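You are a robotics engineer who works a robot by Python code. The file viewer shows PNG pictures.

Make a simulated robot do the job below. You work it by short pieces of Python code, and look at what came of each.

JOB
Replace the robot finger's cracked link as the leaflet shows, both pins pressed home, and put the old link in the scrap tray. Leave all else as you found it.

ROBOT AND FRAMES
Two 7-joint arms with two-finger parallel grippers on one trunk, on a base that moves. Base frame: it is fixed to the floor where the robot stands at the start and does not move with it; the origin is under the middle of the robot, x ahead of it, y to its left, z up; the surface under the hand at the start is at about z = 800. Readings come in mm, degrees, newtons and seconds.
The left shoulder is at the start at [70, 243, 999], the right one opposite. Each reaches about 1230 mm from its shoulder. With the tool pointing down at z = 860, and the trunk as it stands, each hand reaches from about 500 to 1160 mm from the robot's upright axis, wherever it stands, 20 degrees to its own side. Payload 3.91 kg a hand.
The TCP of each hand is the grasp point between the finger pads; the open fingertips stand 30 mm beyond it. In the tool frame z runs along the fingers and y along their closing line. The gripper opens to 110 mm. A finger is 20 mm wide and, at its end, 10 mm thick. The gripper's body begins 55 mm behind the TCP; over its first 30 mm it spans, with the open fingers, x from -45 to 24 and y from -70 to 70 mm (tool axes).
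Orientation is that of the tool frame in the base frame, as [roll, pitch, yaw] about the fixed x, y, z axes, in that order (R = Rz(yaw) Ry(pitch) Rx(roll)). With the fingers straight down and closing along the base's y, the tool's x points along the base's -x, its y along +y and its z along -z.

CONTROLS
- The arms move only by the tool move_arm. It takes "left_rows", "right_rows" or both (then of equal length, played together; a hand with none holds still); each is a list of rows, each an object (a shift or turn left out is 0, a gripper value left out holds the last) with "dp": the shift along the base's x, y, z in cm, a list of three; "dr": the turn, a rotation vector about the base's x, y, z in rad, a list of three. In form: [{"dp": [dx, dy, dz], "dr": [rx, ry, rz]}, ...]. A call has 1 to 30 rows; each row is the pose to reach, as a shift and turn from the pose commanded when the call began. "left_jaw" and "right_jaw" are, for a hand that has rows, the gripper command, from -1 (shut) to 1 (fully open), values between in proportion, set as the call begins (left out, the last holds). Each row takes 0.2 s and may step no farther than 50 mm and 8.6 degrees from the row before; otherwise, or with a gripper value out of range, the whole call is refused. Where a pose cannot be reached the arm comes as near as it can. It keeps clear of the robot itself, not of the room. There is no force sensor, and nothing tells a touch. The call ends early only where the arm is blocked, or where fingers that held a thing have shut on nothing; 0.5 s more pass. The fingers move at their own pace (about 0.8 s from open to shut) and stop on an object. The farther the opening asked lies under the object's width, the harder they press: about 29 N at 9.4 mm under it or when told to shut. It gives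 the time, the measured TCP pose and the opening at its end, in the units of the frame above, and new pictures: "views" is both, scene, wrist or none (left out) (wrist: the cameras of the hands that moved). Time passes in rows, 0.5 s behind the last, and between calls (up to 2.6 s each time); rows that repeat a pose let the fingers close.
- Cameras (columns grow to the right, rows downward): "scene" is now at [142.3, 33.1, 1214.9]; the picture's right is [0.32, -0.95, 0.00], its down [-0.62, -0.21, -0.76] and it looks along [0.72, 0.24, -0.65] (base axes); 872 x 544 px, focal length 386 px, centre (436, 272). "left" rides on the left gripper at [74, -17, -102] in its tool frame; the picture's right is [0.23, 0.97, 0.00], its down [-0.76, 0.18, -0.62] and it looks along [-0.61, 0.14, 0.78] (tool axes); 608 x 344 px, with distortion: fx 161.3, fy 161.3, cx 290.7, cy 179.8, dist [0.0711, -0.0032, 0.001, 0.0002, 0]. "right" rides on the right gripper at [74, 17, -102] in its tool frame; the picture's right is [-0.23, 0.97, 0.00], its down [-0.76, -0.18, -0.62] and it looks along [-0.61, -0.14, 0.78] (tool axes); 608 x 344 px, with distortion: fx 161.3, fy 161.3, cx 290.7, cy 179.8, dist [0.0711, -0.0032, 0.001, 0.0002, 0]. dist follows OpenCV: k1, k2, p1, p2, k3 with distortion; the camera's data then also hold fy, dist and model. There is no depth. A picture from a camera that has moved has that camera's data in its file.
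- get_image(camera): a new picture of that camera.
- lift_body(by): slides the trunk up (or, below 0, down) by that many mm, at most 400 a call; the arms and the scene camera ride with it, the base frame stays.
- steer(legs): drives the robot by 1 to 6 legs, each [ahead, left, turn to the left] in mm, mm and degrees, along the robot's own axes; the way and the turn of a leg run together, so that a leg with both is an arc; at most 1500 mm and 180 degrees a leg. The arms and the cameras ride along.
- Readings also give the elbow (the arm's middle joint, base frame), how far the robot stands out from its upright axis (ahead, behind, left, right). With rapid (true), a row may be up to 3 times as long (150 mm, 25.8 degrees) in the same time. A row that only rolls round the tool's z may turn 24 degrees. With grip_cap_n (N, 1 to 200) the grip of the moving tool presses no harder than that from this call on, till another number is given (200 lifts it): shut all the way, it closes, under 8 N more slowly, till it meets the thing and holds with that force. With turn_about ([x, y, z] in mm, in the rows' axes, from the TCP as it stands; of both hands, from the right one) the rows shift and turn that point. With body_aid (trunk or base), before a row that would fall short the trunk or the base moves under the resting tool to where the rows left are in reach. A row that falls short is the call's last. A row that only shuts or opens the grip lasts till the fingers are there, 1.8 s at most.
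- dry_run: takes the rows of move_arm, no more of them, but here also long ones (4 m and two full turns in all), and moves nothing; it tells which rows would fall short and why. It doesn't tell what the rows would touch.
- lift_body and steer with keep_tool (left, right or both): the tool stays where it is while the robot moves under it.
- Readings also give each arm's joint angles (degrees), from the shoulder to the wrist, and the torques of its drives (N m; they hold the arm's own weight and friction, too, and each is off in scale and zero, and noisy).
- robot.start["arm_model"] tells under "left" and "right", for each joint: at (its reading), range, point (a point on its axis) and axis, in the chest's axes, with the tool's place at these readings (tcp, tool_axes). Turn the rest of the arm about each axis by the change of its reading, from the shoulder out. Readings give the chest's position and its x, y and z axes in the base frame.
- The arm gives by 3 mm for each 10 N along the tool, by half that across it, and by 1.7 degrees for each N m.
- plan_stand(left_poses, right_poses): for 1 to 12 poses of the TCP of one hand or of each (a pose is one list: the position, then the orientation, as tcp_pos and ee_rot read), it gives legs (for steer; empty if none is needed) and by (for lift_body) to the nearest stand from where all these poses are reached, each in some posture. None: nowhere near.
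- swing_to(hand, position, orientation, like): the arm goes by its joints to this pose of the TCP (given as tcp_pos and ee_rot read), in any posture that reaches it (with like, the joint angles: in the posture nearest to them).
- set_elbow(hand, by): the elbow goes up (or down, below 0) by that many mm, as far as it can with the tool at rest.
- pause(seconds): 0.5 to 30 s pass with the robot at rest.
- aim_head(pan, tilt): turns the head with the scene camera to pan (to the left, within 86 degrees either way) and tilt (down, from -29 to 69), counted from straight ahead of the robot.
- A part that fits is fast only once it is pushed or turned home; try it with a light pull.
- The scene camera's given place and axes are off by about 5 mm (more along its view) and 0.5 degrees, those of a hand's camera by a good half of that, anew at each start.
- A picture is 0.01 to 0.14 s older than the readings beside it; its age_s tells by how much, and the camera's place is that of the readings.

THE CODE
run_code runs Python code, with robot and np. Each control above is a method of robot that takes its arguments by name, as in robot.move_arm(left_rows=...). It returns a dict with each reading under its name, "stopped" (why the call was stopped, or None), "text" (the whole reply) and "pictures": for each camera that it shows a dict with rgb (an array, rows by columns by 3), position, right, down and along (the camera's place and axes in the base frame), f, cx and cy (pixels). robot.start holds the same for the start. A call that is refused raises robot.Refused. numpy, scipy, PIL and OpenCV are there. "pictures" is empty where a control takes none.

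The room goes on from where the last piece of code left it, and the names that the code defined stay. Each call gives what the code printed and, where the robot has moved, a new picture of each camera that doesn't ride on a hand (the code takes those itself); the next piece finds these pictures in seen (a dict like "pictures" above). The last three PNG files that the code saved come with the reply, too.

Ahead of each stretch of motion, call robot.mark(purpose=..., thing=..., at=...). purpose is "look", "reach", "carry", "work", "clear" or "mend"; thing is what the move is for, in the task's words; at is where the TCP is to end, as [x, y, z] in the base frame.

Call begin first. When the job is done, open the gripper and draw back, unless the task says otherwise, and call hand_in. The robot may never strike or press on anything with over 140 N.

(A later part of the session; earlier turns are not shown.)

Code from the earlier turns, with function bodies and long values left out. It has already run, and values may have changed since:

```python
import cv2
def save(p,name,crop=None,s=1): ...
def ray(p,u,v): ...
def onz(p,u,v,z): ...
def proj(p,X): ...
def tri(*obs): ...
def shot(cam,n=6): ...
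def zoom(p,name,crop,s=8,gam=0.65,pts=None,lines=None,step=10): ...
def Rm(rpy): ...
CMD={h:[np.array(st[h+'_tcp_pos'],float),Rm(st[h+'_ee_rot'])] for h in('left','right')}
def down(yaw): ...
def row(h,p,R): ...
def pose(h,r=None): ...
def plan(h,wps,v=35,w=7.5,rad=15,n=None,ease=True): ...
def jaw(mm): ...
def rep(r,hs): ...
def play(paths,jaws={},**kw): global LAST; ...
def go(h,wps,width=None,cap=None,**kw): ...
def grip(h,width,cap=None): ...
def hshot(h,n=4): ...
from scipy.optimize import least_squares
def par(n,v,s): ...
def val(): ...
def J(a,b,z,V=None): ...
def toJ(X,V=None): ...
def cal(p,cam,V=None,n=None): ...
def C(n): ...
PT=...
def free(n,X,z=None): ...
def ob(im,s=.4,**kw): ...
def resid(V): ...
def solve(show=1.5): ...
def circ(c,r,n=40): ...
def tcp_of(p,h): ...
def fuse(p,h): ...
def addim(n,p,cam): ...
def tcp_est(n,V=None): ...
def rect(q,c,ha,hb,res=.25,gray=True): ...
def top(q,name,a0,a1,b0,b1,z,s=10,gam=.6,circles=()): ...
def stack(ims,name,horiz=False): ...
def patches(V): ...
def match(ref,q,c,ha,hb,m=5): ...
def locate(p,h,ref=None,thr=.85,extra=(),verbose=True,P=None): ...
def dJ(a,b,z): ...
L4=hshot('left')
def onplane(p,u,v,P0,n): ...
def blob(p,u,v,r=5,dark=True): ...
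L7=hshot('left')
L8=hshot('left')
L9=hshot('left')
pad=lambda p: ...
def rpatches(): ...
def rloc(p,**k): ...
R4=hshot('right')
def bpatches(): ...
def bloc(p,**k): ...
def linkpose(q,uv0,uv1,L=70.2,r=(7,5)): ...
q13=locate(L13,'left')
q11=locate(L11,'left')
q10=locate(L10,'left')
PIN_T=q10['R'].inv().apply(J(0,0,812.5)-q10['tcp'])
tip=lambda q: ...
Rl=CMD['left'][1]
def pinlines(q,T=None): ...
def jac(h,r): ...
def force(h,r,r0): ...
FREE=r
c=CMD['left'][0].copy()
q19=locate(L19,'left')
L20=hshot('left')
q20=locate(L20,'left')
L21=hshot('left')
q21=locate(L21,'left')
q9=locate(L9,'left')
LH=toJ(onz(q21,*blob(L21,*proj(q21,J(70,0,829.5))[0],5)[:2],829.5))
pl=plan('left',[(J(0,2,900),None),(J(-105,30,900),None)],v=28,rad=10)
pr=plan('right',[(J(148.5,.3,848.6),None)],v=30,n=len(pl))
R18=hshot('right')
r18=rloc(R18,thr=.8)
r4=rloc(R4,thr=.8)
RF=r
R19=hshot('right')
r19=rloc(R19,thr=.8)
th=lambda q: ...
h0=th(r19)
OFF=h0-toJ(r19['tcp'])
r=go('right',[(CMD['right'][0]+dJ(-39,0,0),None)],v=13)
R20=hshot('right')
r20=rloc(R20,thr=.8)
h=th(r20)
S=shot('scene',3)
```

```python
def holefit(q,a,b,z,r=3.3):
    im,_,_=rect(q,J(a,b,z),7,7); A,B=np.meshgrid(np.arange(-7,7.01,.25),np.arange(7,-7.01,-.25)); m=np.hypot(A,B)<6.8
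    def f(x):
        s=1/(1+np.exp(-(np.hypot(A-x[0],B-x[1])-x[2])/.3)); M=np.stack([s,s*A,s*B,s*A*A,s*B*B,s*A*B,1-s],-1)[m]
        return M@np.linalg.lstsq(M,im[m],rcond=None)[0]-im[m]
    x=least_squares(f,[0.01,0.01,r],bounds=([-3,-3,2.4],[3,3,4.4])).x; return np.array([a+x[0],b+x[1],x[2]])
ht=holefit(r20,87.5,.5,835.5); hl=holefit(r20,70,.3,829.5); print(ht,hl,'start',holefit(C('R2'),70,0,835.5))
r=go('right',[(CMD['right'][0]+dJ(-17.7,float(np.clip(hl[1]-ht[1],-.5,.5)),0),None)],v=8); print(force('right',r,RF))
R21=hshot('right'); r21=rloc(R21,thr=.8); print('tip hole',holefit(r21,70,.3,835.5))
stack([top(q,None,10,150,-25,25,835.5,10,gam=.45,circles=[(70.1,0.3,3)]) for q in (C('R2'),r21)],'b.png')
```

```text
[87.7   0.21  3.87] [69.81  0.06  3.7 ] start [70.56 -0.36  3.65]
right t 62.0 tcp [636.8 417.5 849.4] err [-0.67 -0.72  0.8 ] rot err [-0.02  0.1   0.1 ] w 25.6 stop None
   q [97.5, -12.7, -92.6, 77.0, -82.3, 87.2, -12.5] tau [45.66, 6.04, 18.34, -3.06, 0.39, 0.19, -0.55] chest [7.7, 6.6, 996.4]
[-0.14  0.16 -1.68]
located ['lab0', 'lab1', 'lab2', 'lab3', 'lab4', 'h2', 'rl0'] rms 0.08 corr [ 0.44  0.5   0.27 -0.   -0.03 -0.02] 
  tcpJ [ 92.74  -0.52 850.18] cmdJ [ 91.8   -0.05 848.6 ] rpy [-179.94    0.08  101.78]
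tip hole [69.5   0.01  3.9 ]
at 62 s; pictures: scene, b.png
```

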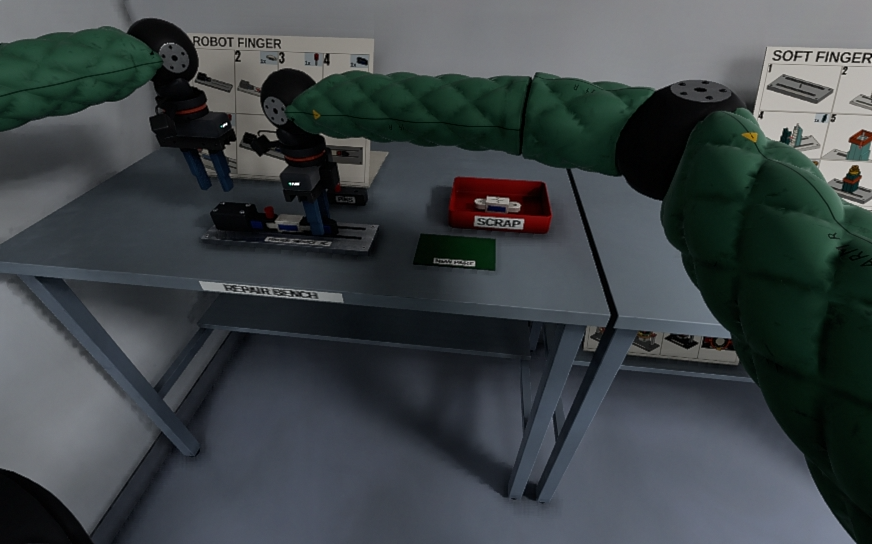

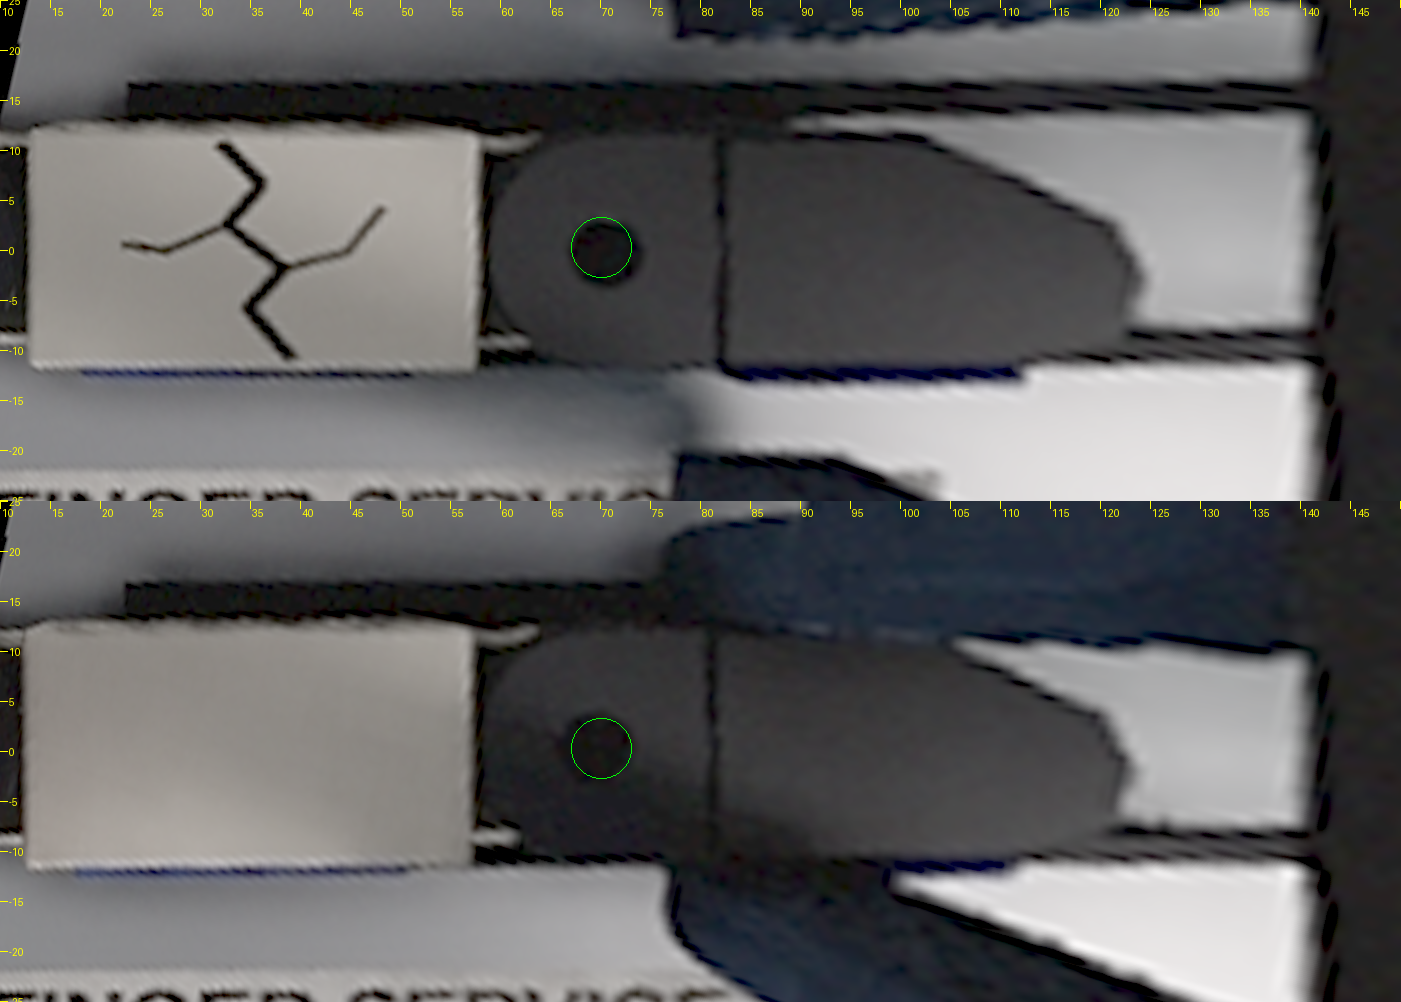

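```python
robot.mark(purpose='clear',thing='fingertip',at=list(J(340,0,950)))
r=grip('right',50)
R22=hshot('right'); r22=rloc(R22,thr=.8); ht=holefit(r22,70,.3,835.5); print('tip hole',ht)
assert np.hypot(ht[0]-69.8,ht[1]-.1)<1
robot.mark(purpose='reach',thing='pin of the fingertip',at=list(J(81.3,131.5,858.5)))
pr=plan('right',[(J(340,0,950),None)],v=34)
pl=plan('left',[(J(80,132.6,897),None),(J(80,132.6,857.5),None)],v=28,rad=14)
r=play({'left':pl,'right':pr})
L22=hshot('left')
V=val(); hz=V['h2_2']; HP={'h1':(J(132,122.5,hz),11,10),'h2':(J(125,137.5,hz),18,12)}
hloc=lambda p:locate(p,'left',ref=C('L6'),P=HP,thr=.8)
q22=hloc(L22); q8=hloc(L8); q7=hloc(L7); print(toJ(PT['h2'](V)))
stack([zoom(q,None,(235,115,335,185),7,gam=.5,lines=[circ(J(80.5,131.3,hz+16.2),7.7),circ(J(80.5,131.3,hz),7)]) for q in(q8,q22)],'a.png',True)
```

```text
right t 62.6 tcp [637.2 418.8 848.7] err [-0.27  0.58  0.1 ] rot err [-0.12  0.08  0.1 ] w 49.4 stop None
   q [97.5, -12.8, -92.7, 76.8, -82.3, 87.3, -12.6] tau [47.02, 6.13, 18.28, -3.02, 0.52, 0.38, -0.6] chest [9.0, 5.8, 997.5]
located ['lab0', 'lab1', 'lab2', 'lab3', 'lab4', 'h2', 'rl0'] rms 0.04 corr [ 0.12 -0.35 -0.1  -0.01 -0.    0.03] 
  tcpJ [ 91.91  -0.16 849.06] cmdJ [ 91.8   -0.05 848.6 ] rpy [-179.89    0.13  101.76]
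tip hole [69.67  0.45  3.66]
left t 65.3 tcp [763.8 455.  856.8] err [-1.21 -1.54 -0.7 ] rot err [ 0.02 -0.1  -0.2 ] w 32.0 stop None
   q [-48.8, 123.3, 40.5, 101.6, 108.3, -73.2, 44.3] tau [32.54, 17.21, 14.11, -0.98, 0.34, -0.04, 0.06] chest [10.3, 4.2, 998.4]
right t 65.3 tcp [683.8 174.1 952.3] err [-3.78 -1.03  2.3 ] rot err [-0.12  0.08  0.1 ] w 49.4 stop None
   q [103.0, 12.4, -89.0, 96.9, -77.4, 92.2, -17.0] tau [47.96, 3.46, 18.39, -3.89, 0.62, 0.34, -0.54] chest [10.3, 4.2, 998.4]
located ['h1', 'h2'] rms 0.05 corr [ 0.86 -0.02  0.34 -0.   -0.    0.01] 
  tcpJ [ 81.43 131.25 858.17] cmdJ [ 80.  132.6 857.5] rpy [-179.98    0.12 -168.54]
located ['h1', 'h2'] rms 0.08 corr [ 0.42 -0.71  0.11 -0.   -0.    0.  ] 
  tcpJ [ 82.38 129.79 857.89] cmdJ [ 80.52 132.02 856.3 ] rpy [ 179.97   -0.07 -168.52]
located ['h1', 'h2'] rms 0.06 corr [ 0.12 -0.29  0.23 -0.   -0.    0.  ] 
  tcpJ [ 81.44 130.32 857.87] cmdJ [ 80.52 132.02 856.3 ] rpy [ 179.95   -0.02 -168.44]
[120.08 130.28 825.91]
at 65 s; pictures: scene, a.png
```

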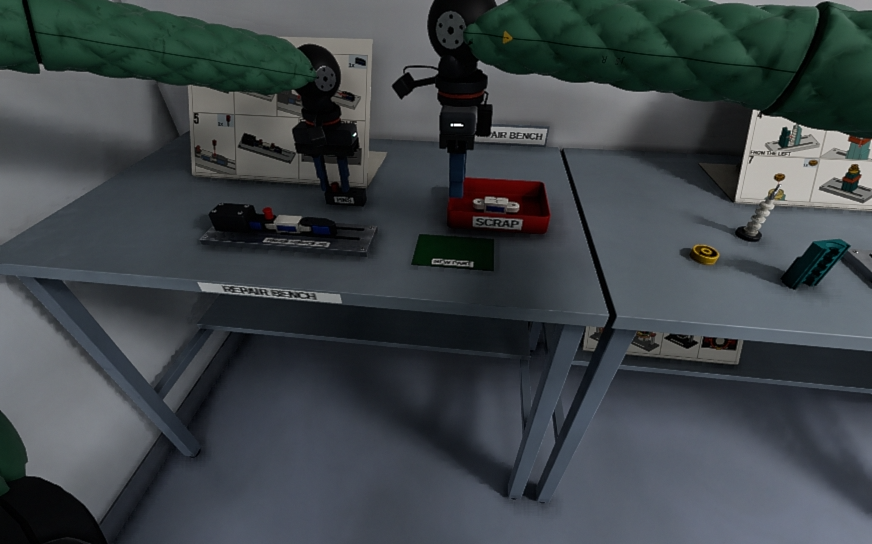

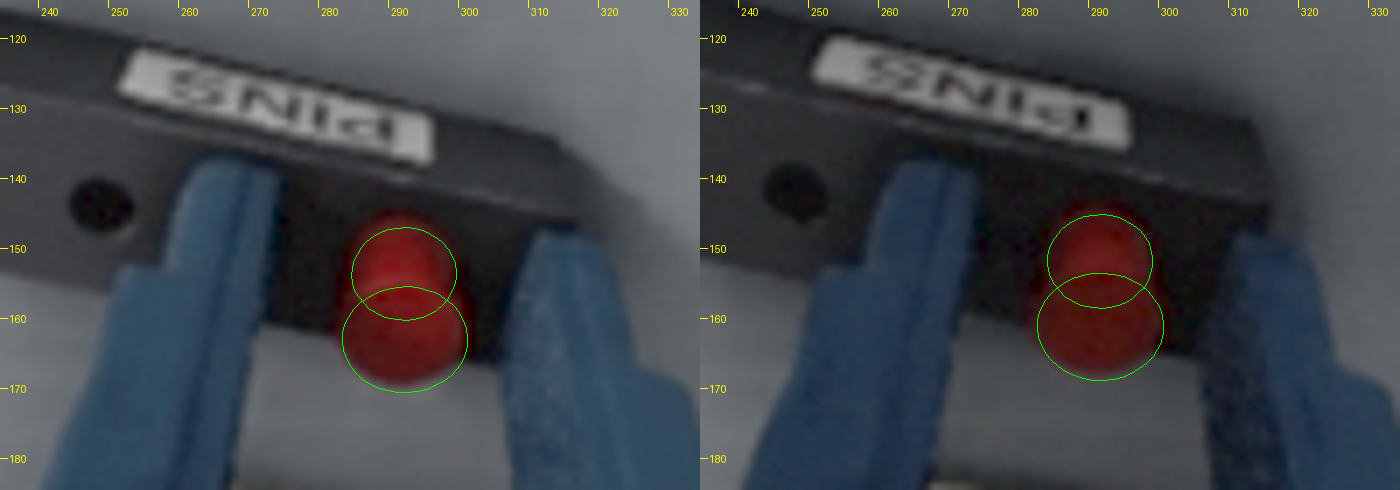

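```python
r=play({'left':[(CMD['left'][0]+dJ(-.4,-.5,0),Rl)]},{'left':0},grip_cap_n=200)
L23=hshot('left'); q23=hloc(L23)
assert 12<r['left_gripper_width']<17
robot.mark(purpose='carry',thing='pin of the fingertip',at=list(J(69.7,.3,902)))
r=go('left',[(CMD['left'][0]+dJ(0,0,46),None),(J(69.7,2,901),None)],v=22,rad=10)
L24=hshot('left'); q24=locate(L24,'left'); FREE=r
print('tip',tip(q24),'hole',holefit(q24,69.7,.3,835.5))
stack([zoom(q,None,(265,120,320,175),9,gam=.5,lines=pinlines(q)+[circ(J(69.7,.3,835.5),3.6)]) for q in(q13,q23,q24)],'a.png',True)
stack([zoom(q,None,(275,128,305,172),16,gam=.5) for q in(q11,q13,q24)],'b.png',True)
S=shot('scene',4); zoom(S,'c.png',(220,170,390,250),8)
```

```text
left t 66.0 tcp [762.3 455.8 857.7] err [-2.14 -1.03  0.2 ] rot err [ 0.02 -0.1  -0.2 ] w 14.0 stop None
   q [-48.7, 123.2, 40.5, 101.6, 108.3, -73.3, 44.3] tau [32.36, 17.51, 13.84, -1.49, 0.38, -0.24, 0.05] chest [10.3, 4.1, 998.4]
located ['h1', 'h2'] rms 0.11 corr [ 1.16 -0.35  0.7  -0.01 -0.    0.01] 
  tcpJ [ 80.65 130.87 859.19] cmdJ [ 79.6 132.1 857.5] rpy [-179.93    0.1  -168.55]
left t 68.4 tcp [633.1 440.6 903.4] err [-1.92  0.32  2.4 ] rot err [-0.  -0.  -0.2] w 14.0 stop None
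   q [-36.1, 112.1, 38.3, 118.8, 105.1, -81.4, 52.7] tau [24.37, 23.47, 13.6, -0.44, 0.35, -0.04, 0.06] chest [8.7, 4.1, 999.8]
located ['lab0', 'lab1', 'lab2', 'lab3', 'lab4', 'bnr', 'bfr', 'bnl', 'bfl', 'snr', 'sfr'] rms 0.06 corr [ 0.23 -1.13  0.88 -0.01 -0.02  0.02] 
  tcpJ [ 69.61   0.05 904.97] cmdJ [ 69.7   2.  901. ] rpy [-179.98    0.04 -168.47]
tip [ 69.53   0.5  849.08] hole [69.57  0.78  3.16]
at 68 s; pictures: scene, a.png, b.png, c.png
```

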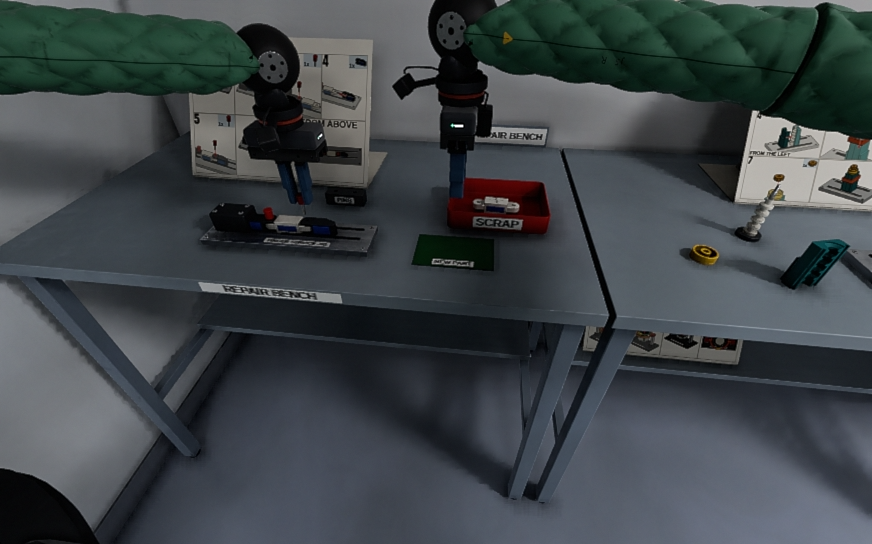

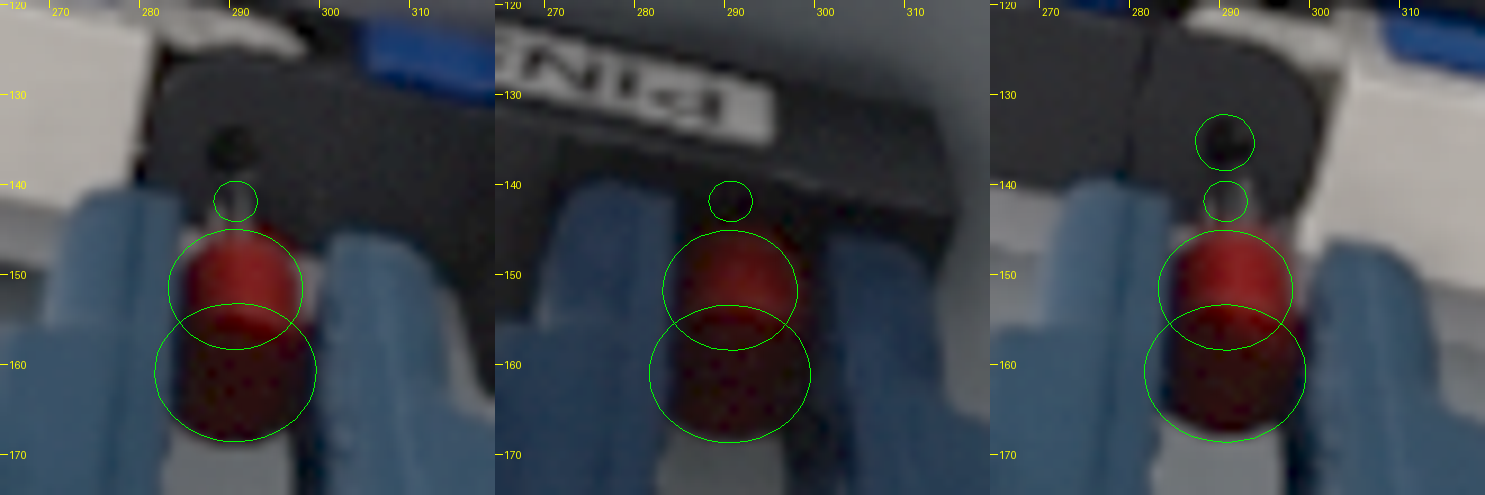

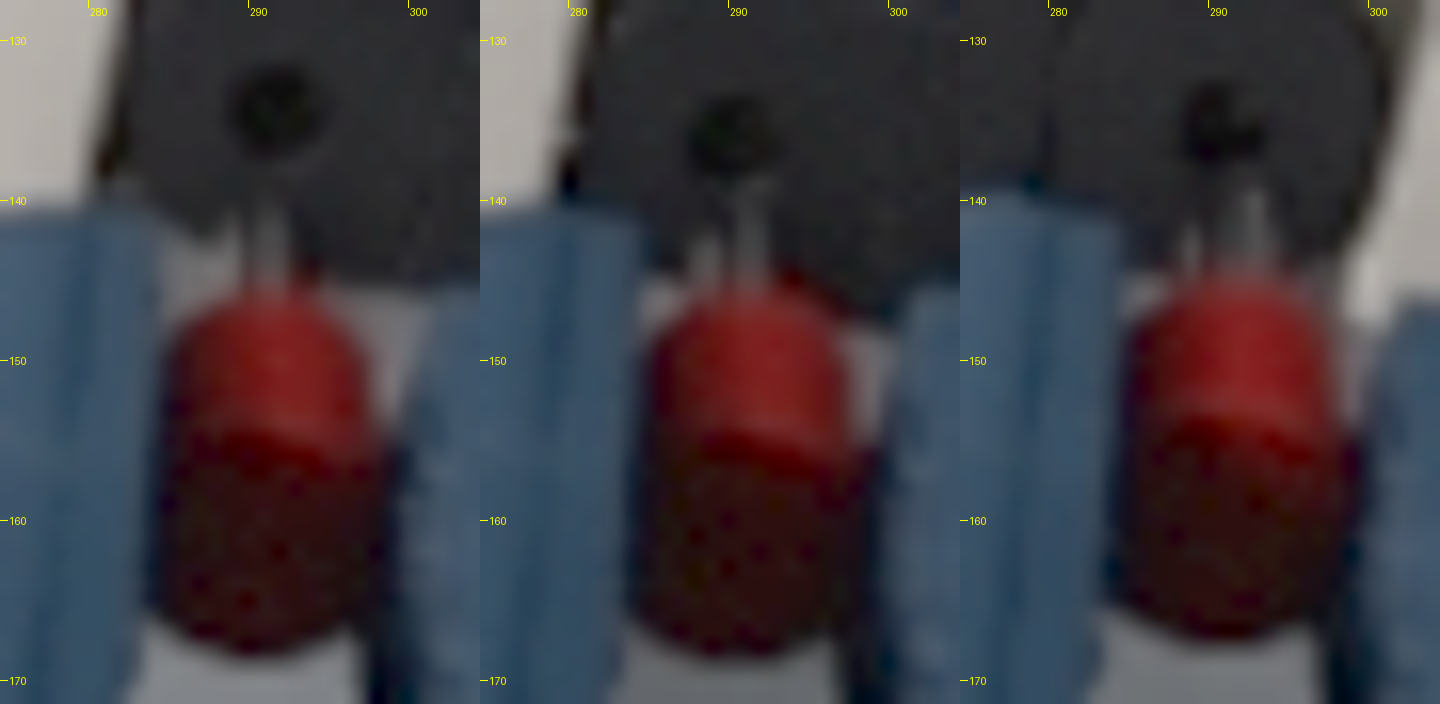

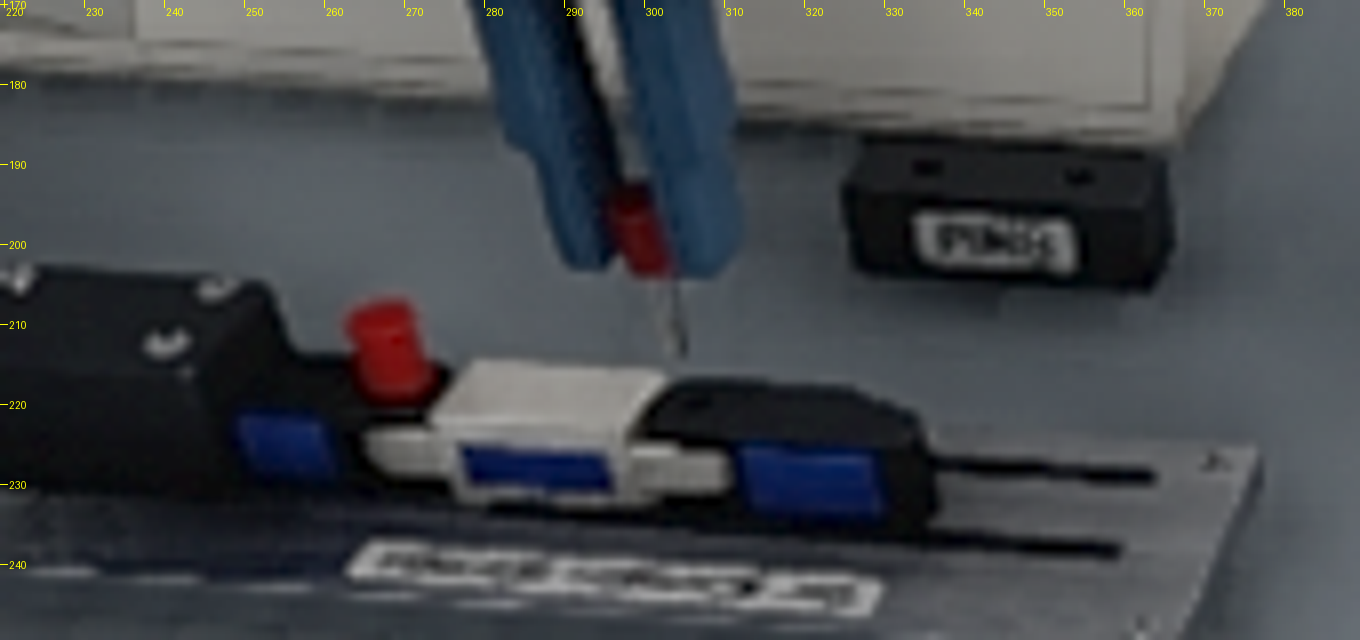

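```python
PIN_A=PIN_T.copy(); PIN_T=PIN_A+np.array([.85,.55,.4]); HB=np.array([69.65,.4])
t=tip(q24); print(t)
r=go('left',[(CMD['left'][0]+dJ(.7*(HB[0]-t[0]),.6*(HB[1]-t[1]),838-t[2]),None)],v=8); FREE=r
L25=hshot('left'); q25=locate(L25,'left'); print('tip',tip(q25))
stack([zoom(q,None,(270,122,312,172),15,gam=.5,lines=[circ(J(*HB,835.5),3.6)]+pinlines(q)[1:]) for q in(q24,q25)],'a.png',True)
```

```text
[ 68.98  -0.35 848.68]
left t 69.3 tcp [633.1 439.8 891.2] err [-2.46 -0.11  0.88] rot err [ 0.02 -0.1  -0.2 ] w 14.0 stop None
   q [-36.8, 112.2, 37.8, 119.0, 104.4, -80.3, 52.9] tau [23.87, 23.77, 14.0, -0.84, 0.35, -0.08, 0.12] chest [8.7, 4.3, 999.8]
located ['lab0', 'lab1', 'lab2', 'lab3', 'lab4', 'bnr', 'bfr', 'bnl', 'bfl', 'snr', 'sfr'] rms 0.08 corr [-0.75 -0.32  0.99  0.02 -0.    0.04] 
  tcpJ [ 69.46   0.18 893.25] cmdJ [ 70.17   2.45 890.32] rpy [-179.95    0.16 -168.5 ]
tip [ 68.86  -0.11 836.97]
at 69 s; pictures: scene, a.png
```

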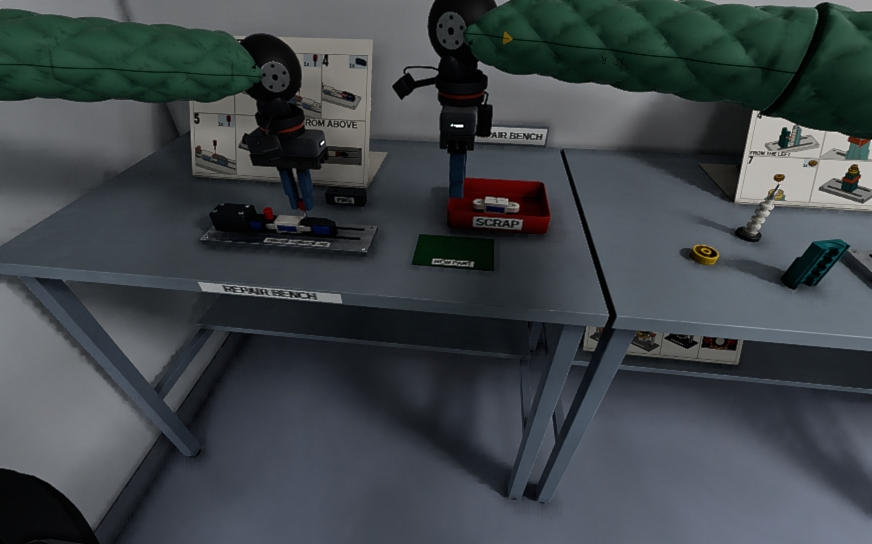

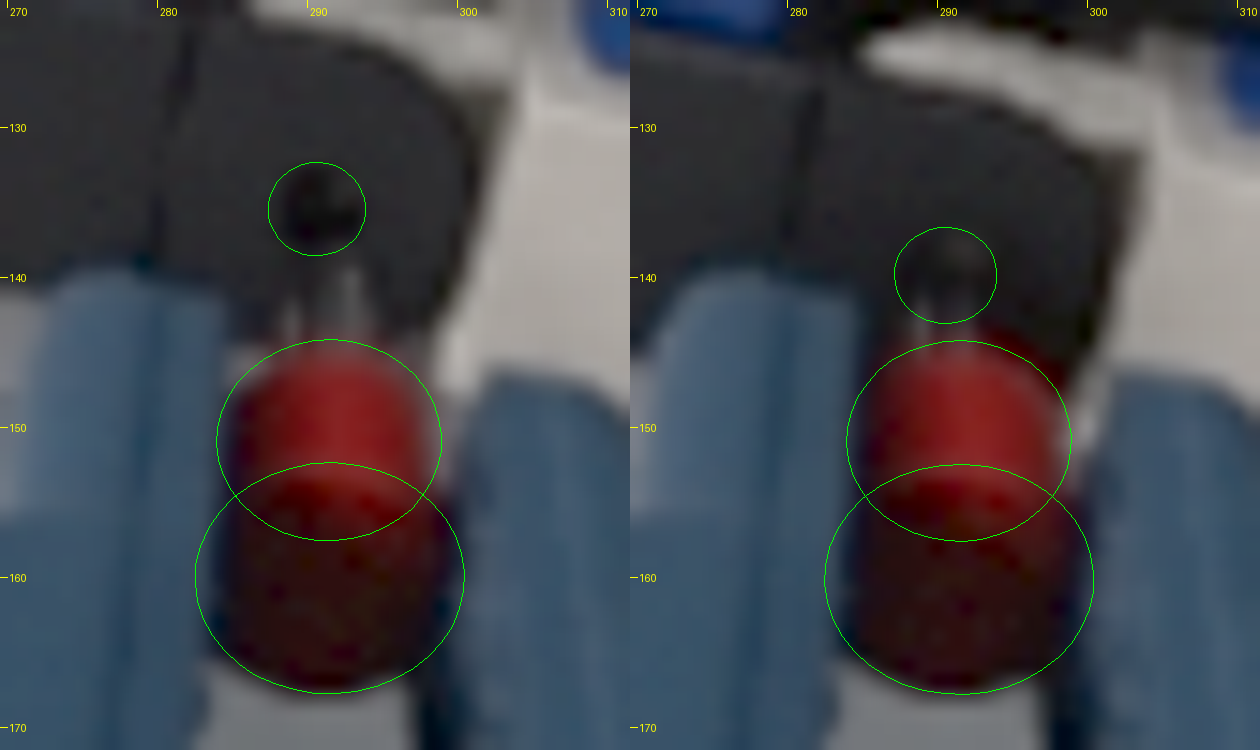

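```python
robot.mark(purpose='work',thing='pin of the fingertip',at=list(J(70.2,.6,868.8)))
c=CMD['left'][0].copy()
r=play({'left':[(c+dJ(.6,.3,-.8),Rl),(c+dJ(.6,.3,-3.5),Rl),(c+dJ(.6,.3,-7),Rl),(c+dJ(.6,.3,-10.5),Rl)]}); F=force('left',r,FREE); print(F)
L26=hshot('left'); q26=locate(L26,'left'); t=tip(q26); print('tip',t)
qs=[q25,q26]
if F[2]>-4 and t[2]<828:
    r=go('left',[(CMD['left'][0]+dJ(float(np.clip(69.8-t[0],-.4,.4)),float(np.clip(.2-t[1],-.4,.4)),812.5-t[2]-7.5),None)],v=4.5); print('push',force('left',r,FREE))
    L27=hshot('left'); q27=locate(L27,'left'); print('tip',tip(q27)); qs.append(q27)
stack([zoom(q,None,(265,120,320,175),9,gam=.5,lines=pinlines(q)[1:]) for q in qs],'a.png',True)
S=shot('scene',4); zoom(S,'c.png',(220,170,390,250),8)
```

```text
left t 70.3 tcp [633.  440.5 884.2] err [-2.97  1.11  4.38] rot err [ 0.02 -0.1  -0.2 ] w 14.0 stop None
   q [-37.4, 112.3, 37.3, 119.2, 103.8, -79.4, 53.2] tau [22.67, 22.95, 12.83, -0.17, 0.37, -0.06, 0.02] chest [8.5, 4.2, 999.9]
[-0.1  -0.18 -2.52]
located ['lab0', 'lab1', 'lab2', 'lab3', 'lab4', 'bnr', 'bfr', 'bnl', 'bfl', 'snr', 'sfr'] rms 0.08 corr [-0.15 -1.24 -0.37 -0.02 -0.01 -0.  ] 
  tcpJ [ 70.62  -0.3  883.82] cmdJ [ 70.77   2.75 879.82] rpy [-179.95    0.14 -168.48]
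tip [ 70.02  -0.6  827.54]
left t 72.1 tcp [634.2 439.2 866.3] err [-2.12 -0.48  9.02] rot err [ 0.14 -0.18 -0.2 ] w 14.2 stop None
   q [-38.6, 112.5, 36.5, 119.2, 102.8, -77.7, 53.2] tau [16.31, 21.25, 7.46, 0.85, 0.28, 0.51, 0.01] chest [8.4, 4.3, 998.4]
push [  2.34  -1.33 -15.24]
located ['lab0', 'lab1', 'lab2', 'lab3', 'lab4', 'bnr', 'bfr', 'bnl', 'bfl', 'snr', 'sfr'] rms 0.08 corr [-0.79  0.09  0.37  0.01 -0.01  0.03] 
  tcpJ [ 70.51   0.61 867.17] cmdJ [ 70.55   3.15 857.28] rpy [ 179.94    0.19 -168.49]
tip [ 69.8    0.35 810.88]
at 72 s; pictures: scene, a.png, c.png
```

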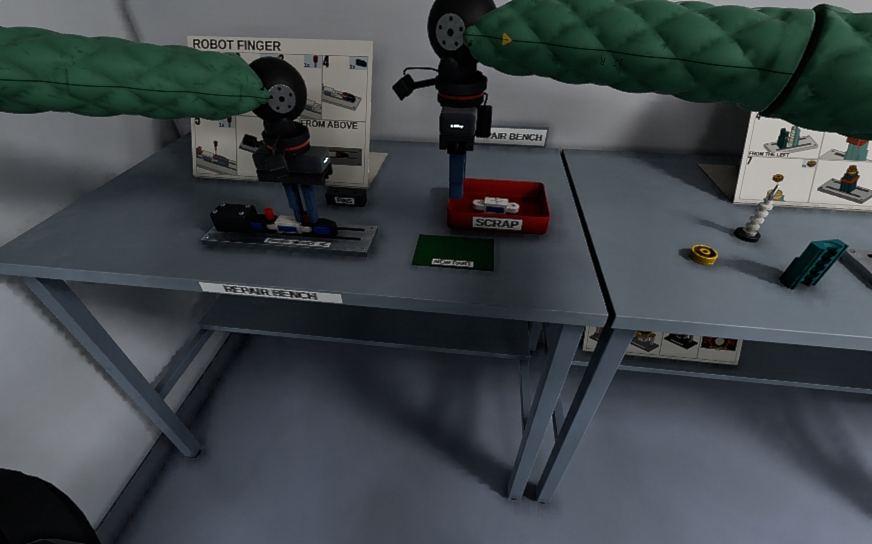

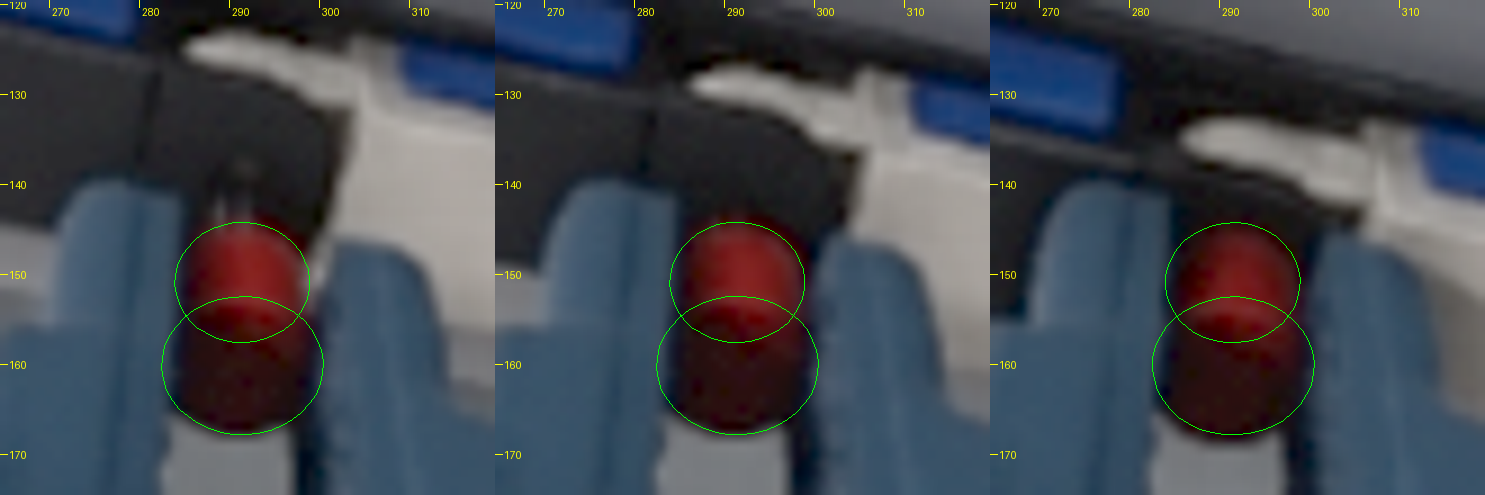

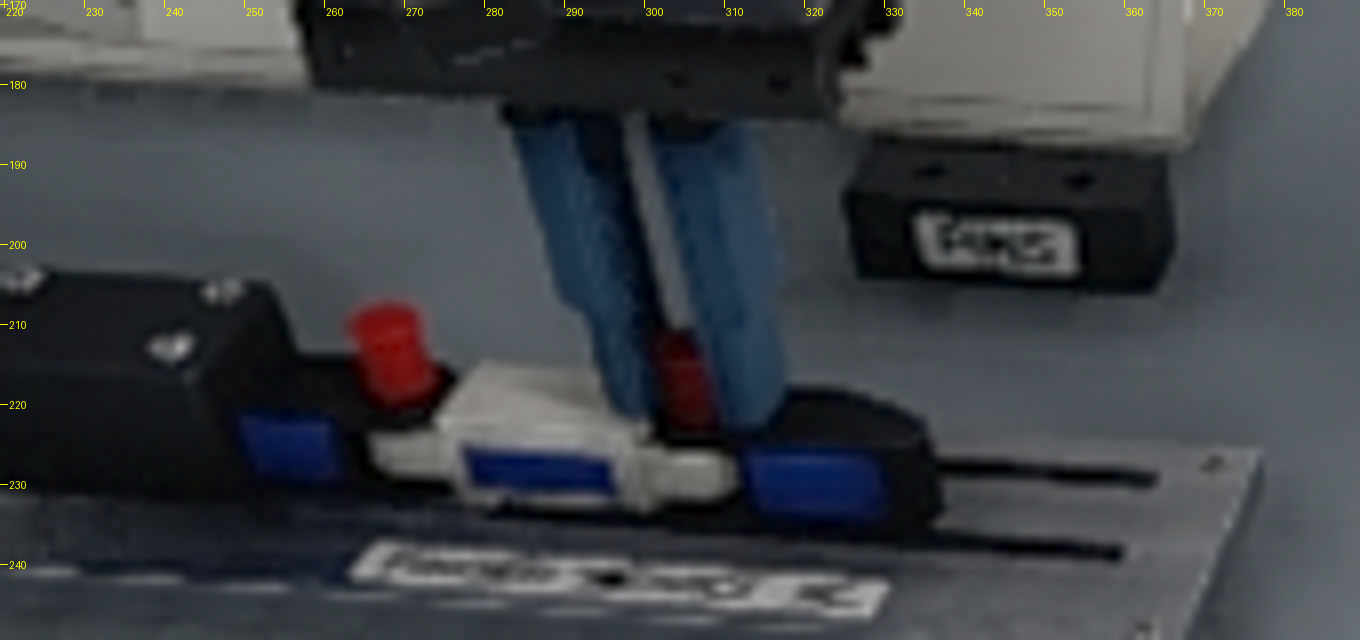

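```python
c=CMD['left'][0].copy()
r=play({'left':[(c+dJ(0,0,4.5),Rl),(c+dJ(0,0,8.5),Rl),(c+dJ(0,0,10.4),Rl)]}); print('pull',force('left',r,FREE))
L28=hshot('left'); q28=locate(L28,'left'); print('tip',tip(q28))
q4=locate(L4,'left')
stack([zoom(q,None,(265,120,320,175),9,gam=.5,lines=[circ(J(70,0,851.7),7.7),circ(J(70,0,835.5),7)]) for q in (q4,q27,q28)],'a.png',True)
```

```text
left t 72.9 tcp [633.7 438.4 869.7] err [-2.62 -1.28  2.02] rot err [ 0.02 -0.1  -0.2 ] w 14.0 stop None
   q [-38.6, 112.2, 37.2, 119.4, 102.9, -78.4, 53.4] tau [25.24, 22.61, 14.91, -0.22, 0.56, 0.09, 0.04] chest [9.0, 4.1, 998.0]
pull [-0.27 -1.14  1.56]
located ['lab0', 'lab1', 'lab2', 'lab3', 'lab4', 'bnr', 'bfr', 'bnl', 'bfl', 'snr', 'sfr'] rms 0.08 corr [ 0.9   0.36 -0.43  0.02 -0.02  0.03] 
  tcpJ [ 70.93   0.76 868.88] cmdJ [ 70.55   3.15 867.68] rpy [ 179.99    0.08 -168.5 ]
tip [ 70.27   0.39 812.59]
located ['lab0', 'lab1', 'lab2', 'lab3', 'lab4', 'bnr', 'bfr', 'bnl', 'bfl', 'snr', 'sfr'] rms 0.08 corr [ 0.83  0.13  0.37  0.03  0.01 -0.05] 
  tcpJ [ 70.14  -0.11 868.2 ] cmdJ [ 70.28   1.62 865.2 ] rpy [-179.91   -0.04 -168.47]
at 73 s; pictures: scene, a.png
```

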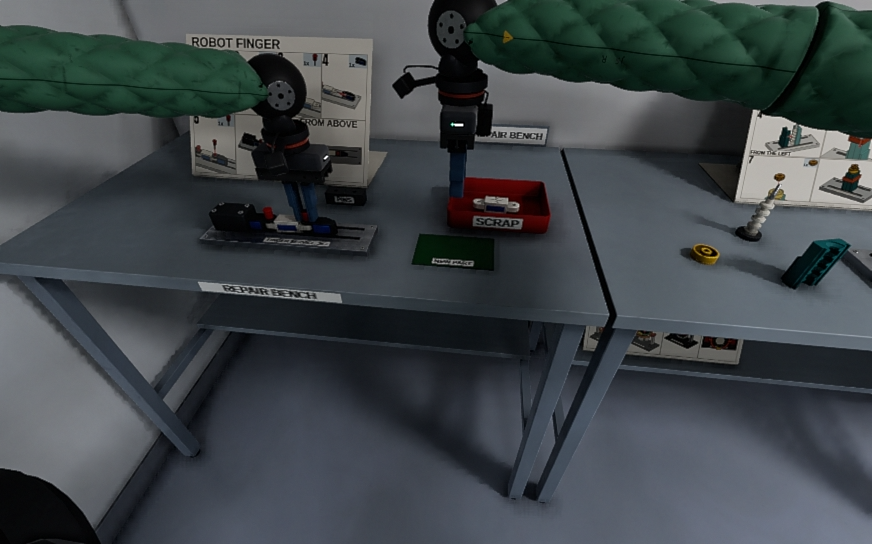

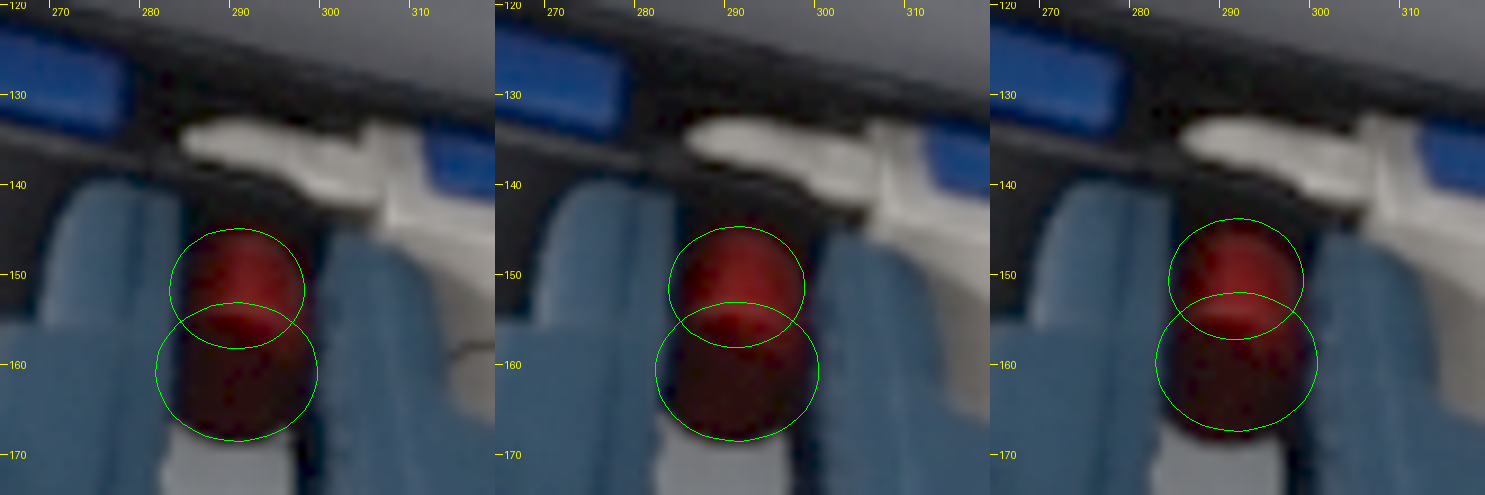

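```python
def shift(p,q,box):
    a=cv2.resize(p['rgb'].astype(np.float32).mean(2),None,fx=8,fy=8,interpolation=cv2.INTER_CUBIC); b=cv2.resize(q['rgb'].astype(np.float32).mean(2),None,fx=8,fy=8,interpolation=cv2.INTER_CUBIC)
    x0,y0,x1,y1=[8*k for k in box]; s=cv2.matchTemplate(b[y0-24:y1+24,x0-24:x1+24],a[y0:y1,x0:x1],cv2.TM_CCOEFF_NORMED); _,m,_,l=cv2.minMaxLoc(s); return (np.array(l)-24)/8,round(m,2)
for nm,box,z in(('tip pad',(238,114,282,136),825),('tip end',(222,122,245,150),833),('link corner',(283,130,318,144),828),('link base end',(338,138,356,160),830),('label',(260,85,330,115),811.5),('pin top',(284,162,297,172),851.7),('pinA',(352,150,380,185),845)):
    X=onz(q27,(box[0]+box[2])/2,(box[1]+box[3])/2,z)
    s,m=shift(L27,L28,box); still=(proj(q28,X)-proj(q27,X))[0]; per=(proj(q28,X+[0,0,1])-proj(q28,X))[0]
    print(nm,s,m,'if still',still,'rise mm',round(float((s-still)@per/(per@per)),2))
stack([zoom(q,None,(215,100,385,190),8,gam=.5) for q in (q27,q28)],'a.png')
```

```text
tip pad [ 0.12 -0.38] 0.98 if still [ 0.8  -0.67] rise mm 1.18
tip end [ 0.   -0.75] 0.99 if still [ 1.07 -0.79] rise mm 1.09
link corner [-0.12  0.  ] 0.99 if still [ 0.41 -0.77] rise mm 1.52
link base end [-0.12 -0.62] 0.99 if still [ 0.01 -0.84] rise mm 0.21
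label [ 0.5  -0.38] 0.98 if still [ 0.47 -0.44] rise mm 0.22
pin top [0.   0.25] 0.99 if still [ 0.51 -1.11] rise mm 2.12
pinA [-0.12 -1.  ] 0.99 if still [-0.14 -1.05] rise mm 0.07
at 73 s; pictures: a.png
```

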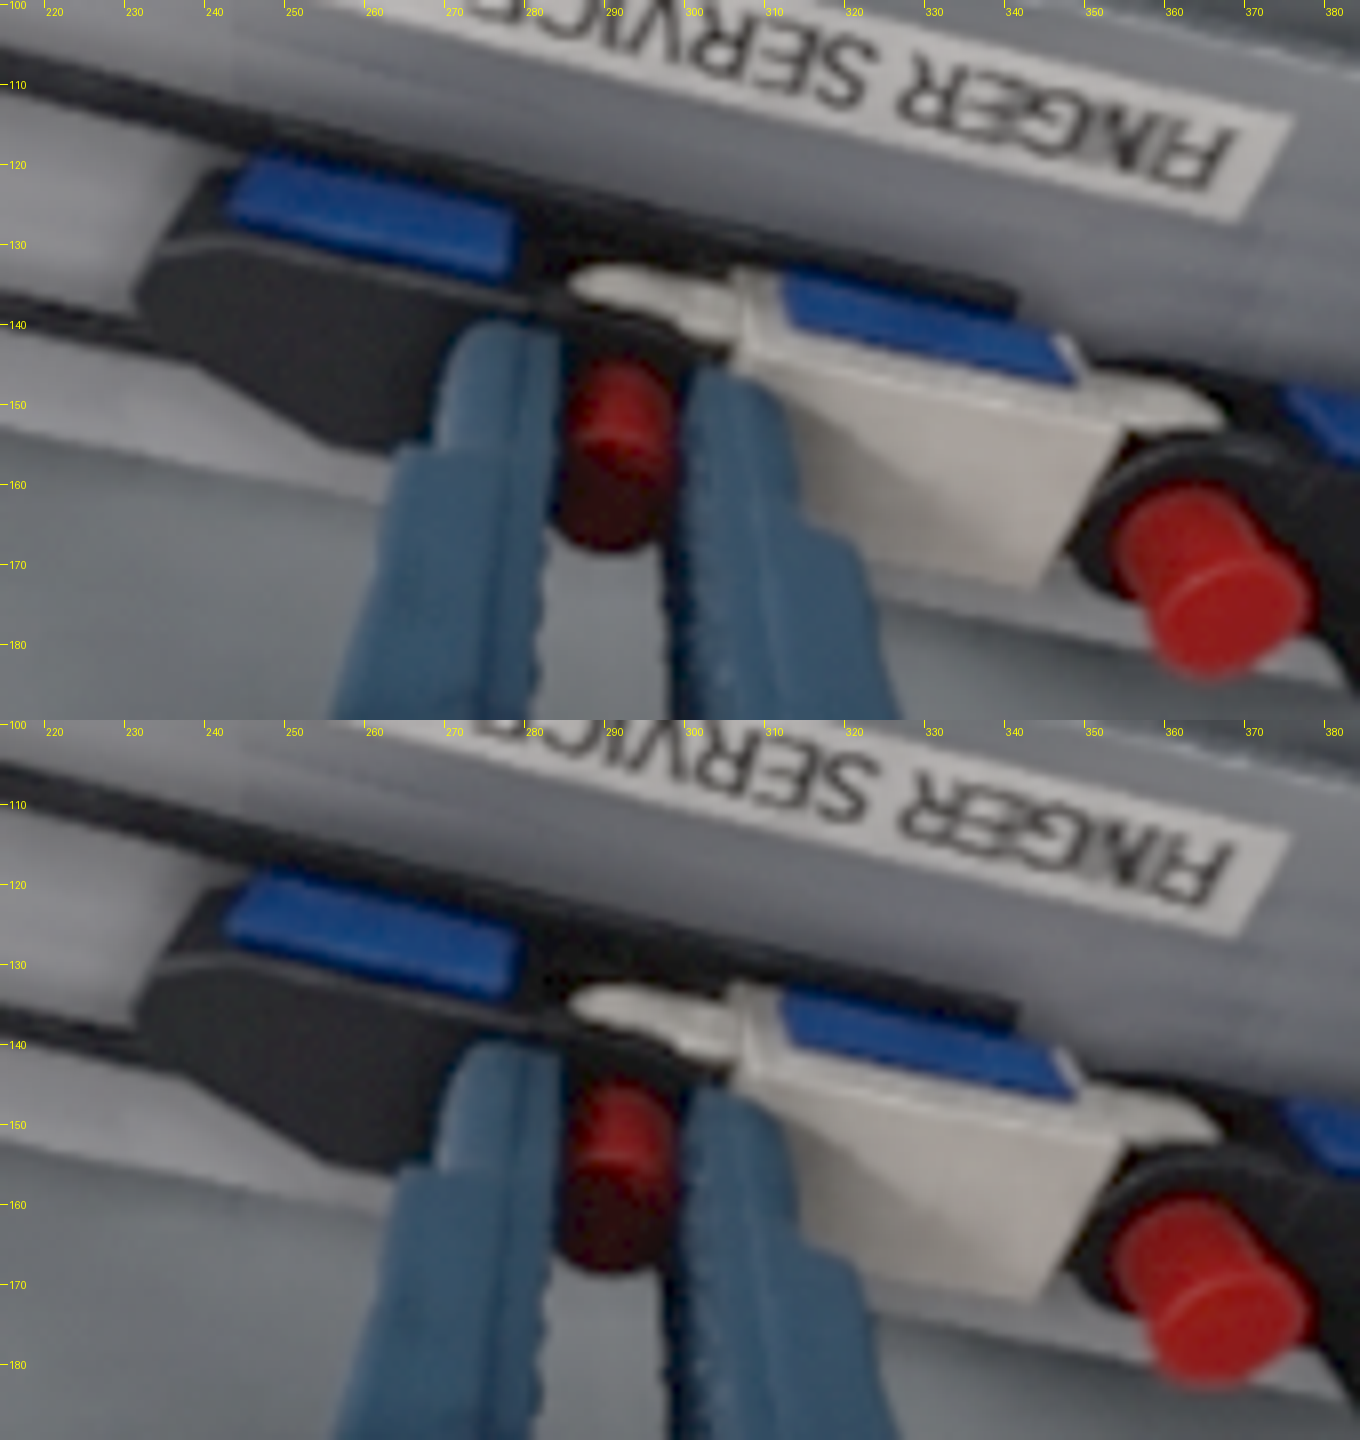

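```python
r=play({'left':[(c+dJ(0,0,12.4),Rl)]}); print('pull',force('left',r,FREE))
L29=hshot('left'); q29=locate(L29,'left'); print('tip',tip(q29))
def rises(qa,qb):
  for nm,box,z in(('tip pad',(238,114,282,136),825),('tip end',(222,122,245,150),833),('link corner',(283,130,318,144),828),('link base end',(338,138,356,160),830),('label',(260,85,330,115),811.5),('pin top',(284,162,297,172),851.7),('pinA',(352,150,380,185),845)):
    X=onz(qa,(box[0]+box[2])/2,(box[1]+box[3])/2,z)
    s,m=shift(qa,qb,box); still=(proj(qb,X)-proj(qa,X))[0]; per=(proj(qb,X+[0,0,1])-proj(qb,X))[0]
    print(nm,s,m,'if still',still,'rise mm',round(float((s-still)@per/(per@per)),2))
rises(q27,q29)
stack([zoom(q,None,(215,100,385,190),8,gam=.5) for q in (q27,q29)],'a.png')
```

```text
left t 73.3 tcp [634.6 438.5 870.5] err [-1.72 -1.18  0.82] rot err [-0.  -0.  -0.2] w 14.0 stop None
   q [-38.5, 112.3, 37.2, 119.3, 103.0, -78.5, 53.4] tau [27.18, 24.03, 15.84, -0.63, 0.57, 0.1, 0.04] chest [9.1, 4.3, 998.1]
pull [-0.24 -1.2   4.18]
located ['lab0', 'lab1', 'lab2', 'lab3', 'lab4', 'bnr', 'bfr', 'bnl', 'bfl', 'snr', 'sfr'] rms 0.11 corr [-0.23 -0.54 -0.97  0.01 -0.01  0.03] 
  tcpJ [ 70.85   0.59 869.57] cmdJ [ 70.55   3.15 869.68] rpy [-179.99    0.06 -168.49]
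tip [ 70.21   0.2  813.29]
tip pad [ 0.  -0.5] 0.97 if still [ 0.82 -0.79] rise mm 1.3
tip end [ 0.   -0.88] 0.99 if still [ 1.2  -0.97] rise mm 1.31
link corner [-0.12  0.  ] 0.99 if still [ 0.25 -0.92] rise mm 1.9
link base end [-0.38 -0.75] 0.99 if still [-0.34 -1.02] rise mm 0.38
label [ 0.38 -0.38] 0.97 if still [ 0.35 -0.43] rise mm 0.18
pin top [0.   0.12] 0.99 if still [ 0.38 -1.41] rise mm 2.41
pinA [-0.38 -1.  ] 0.99 if still [-0.59 -1.3 ] rise mm 0.51
at 73 s; pictures: scene, a.png
```

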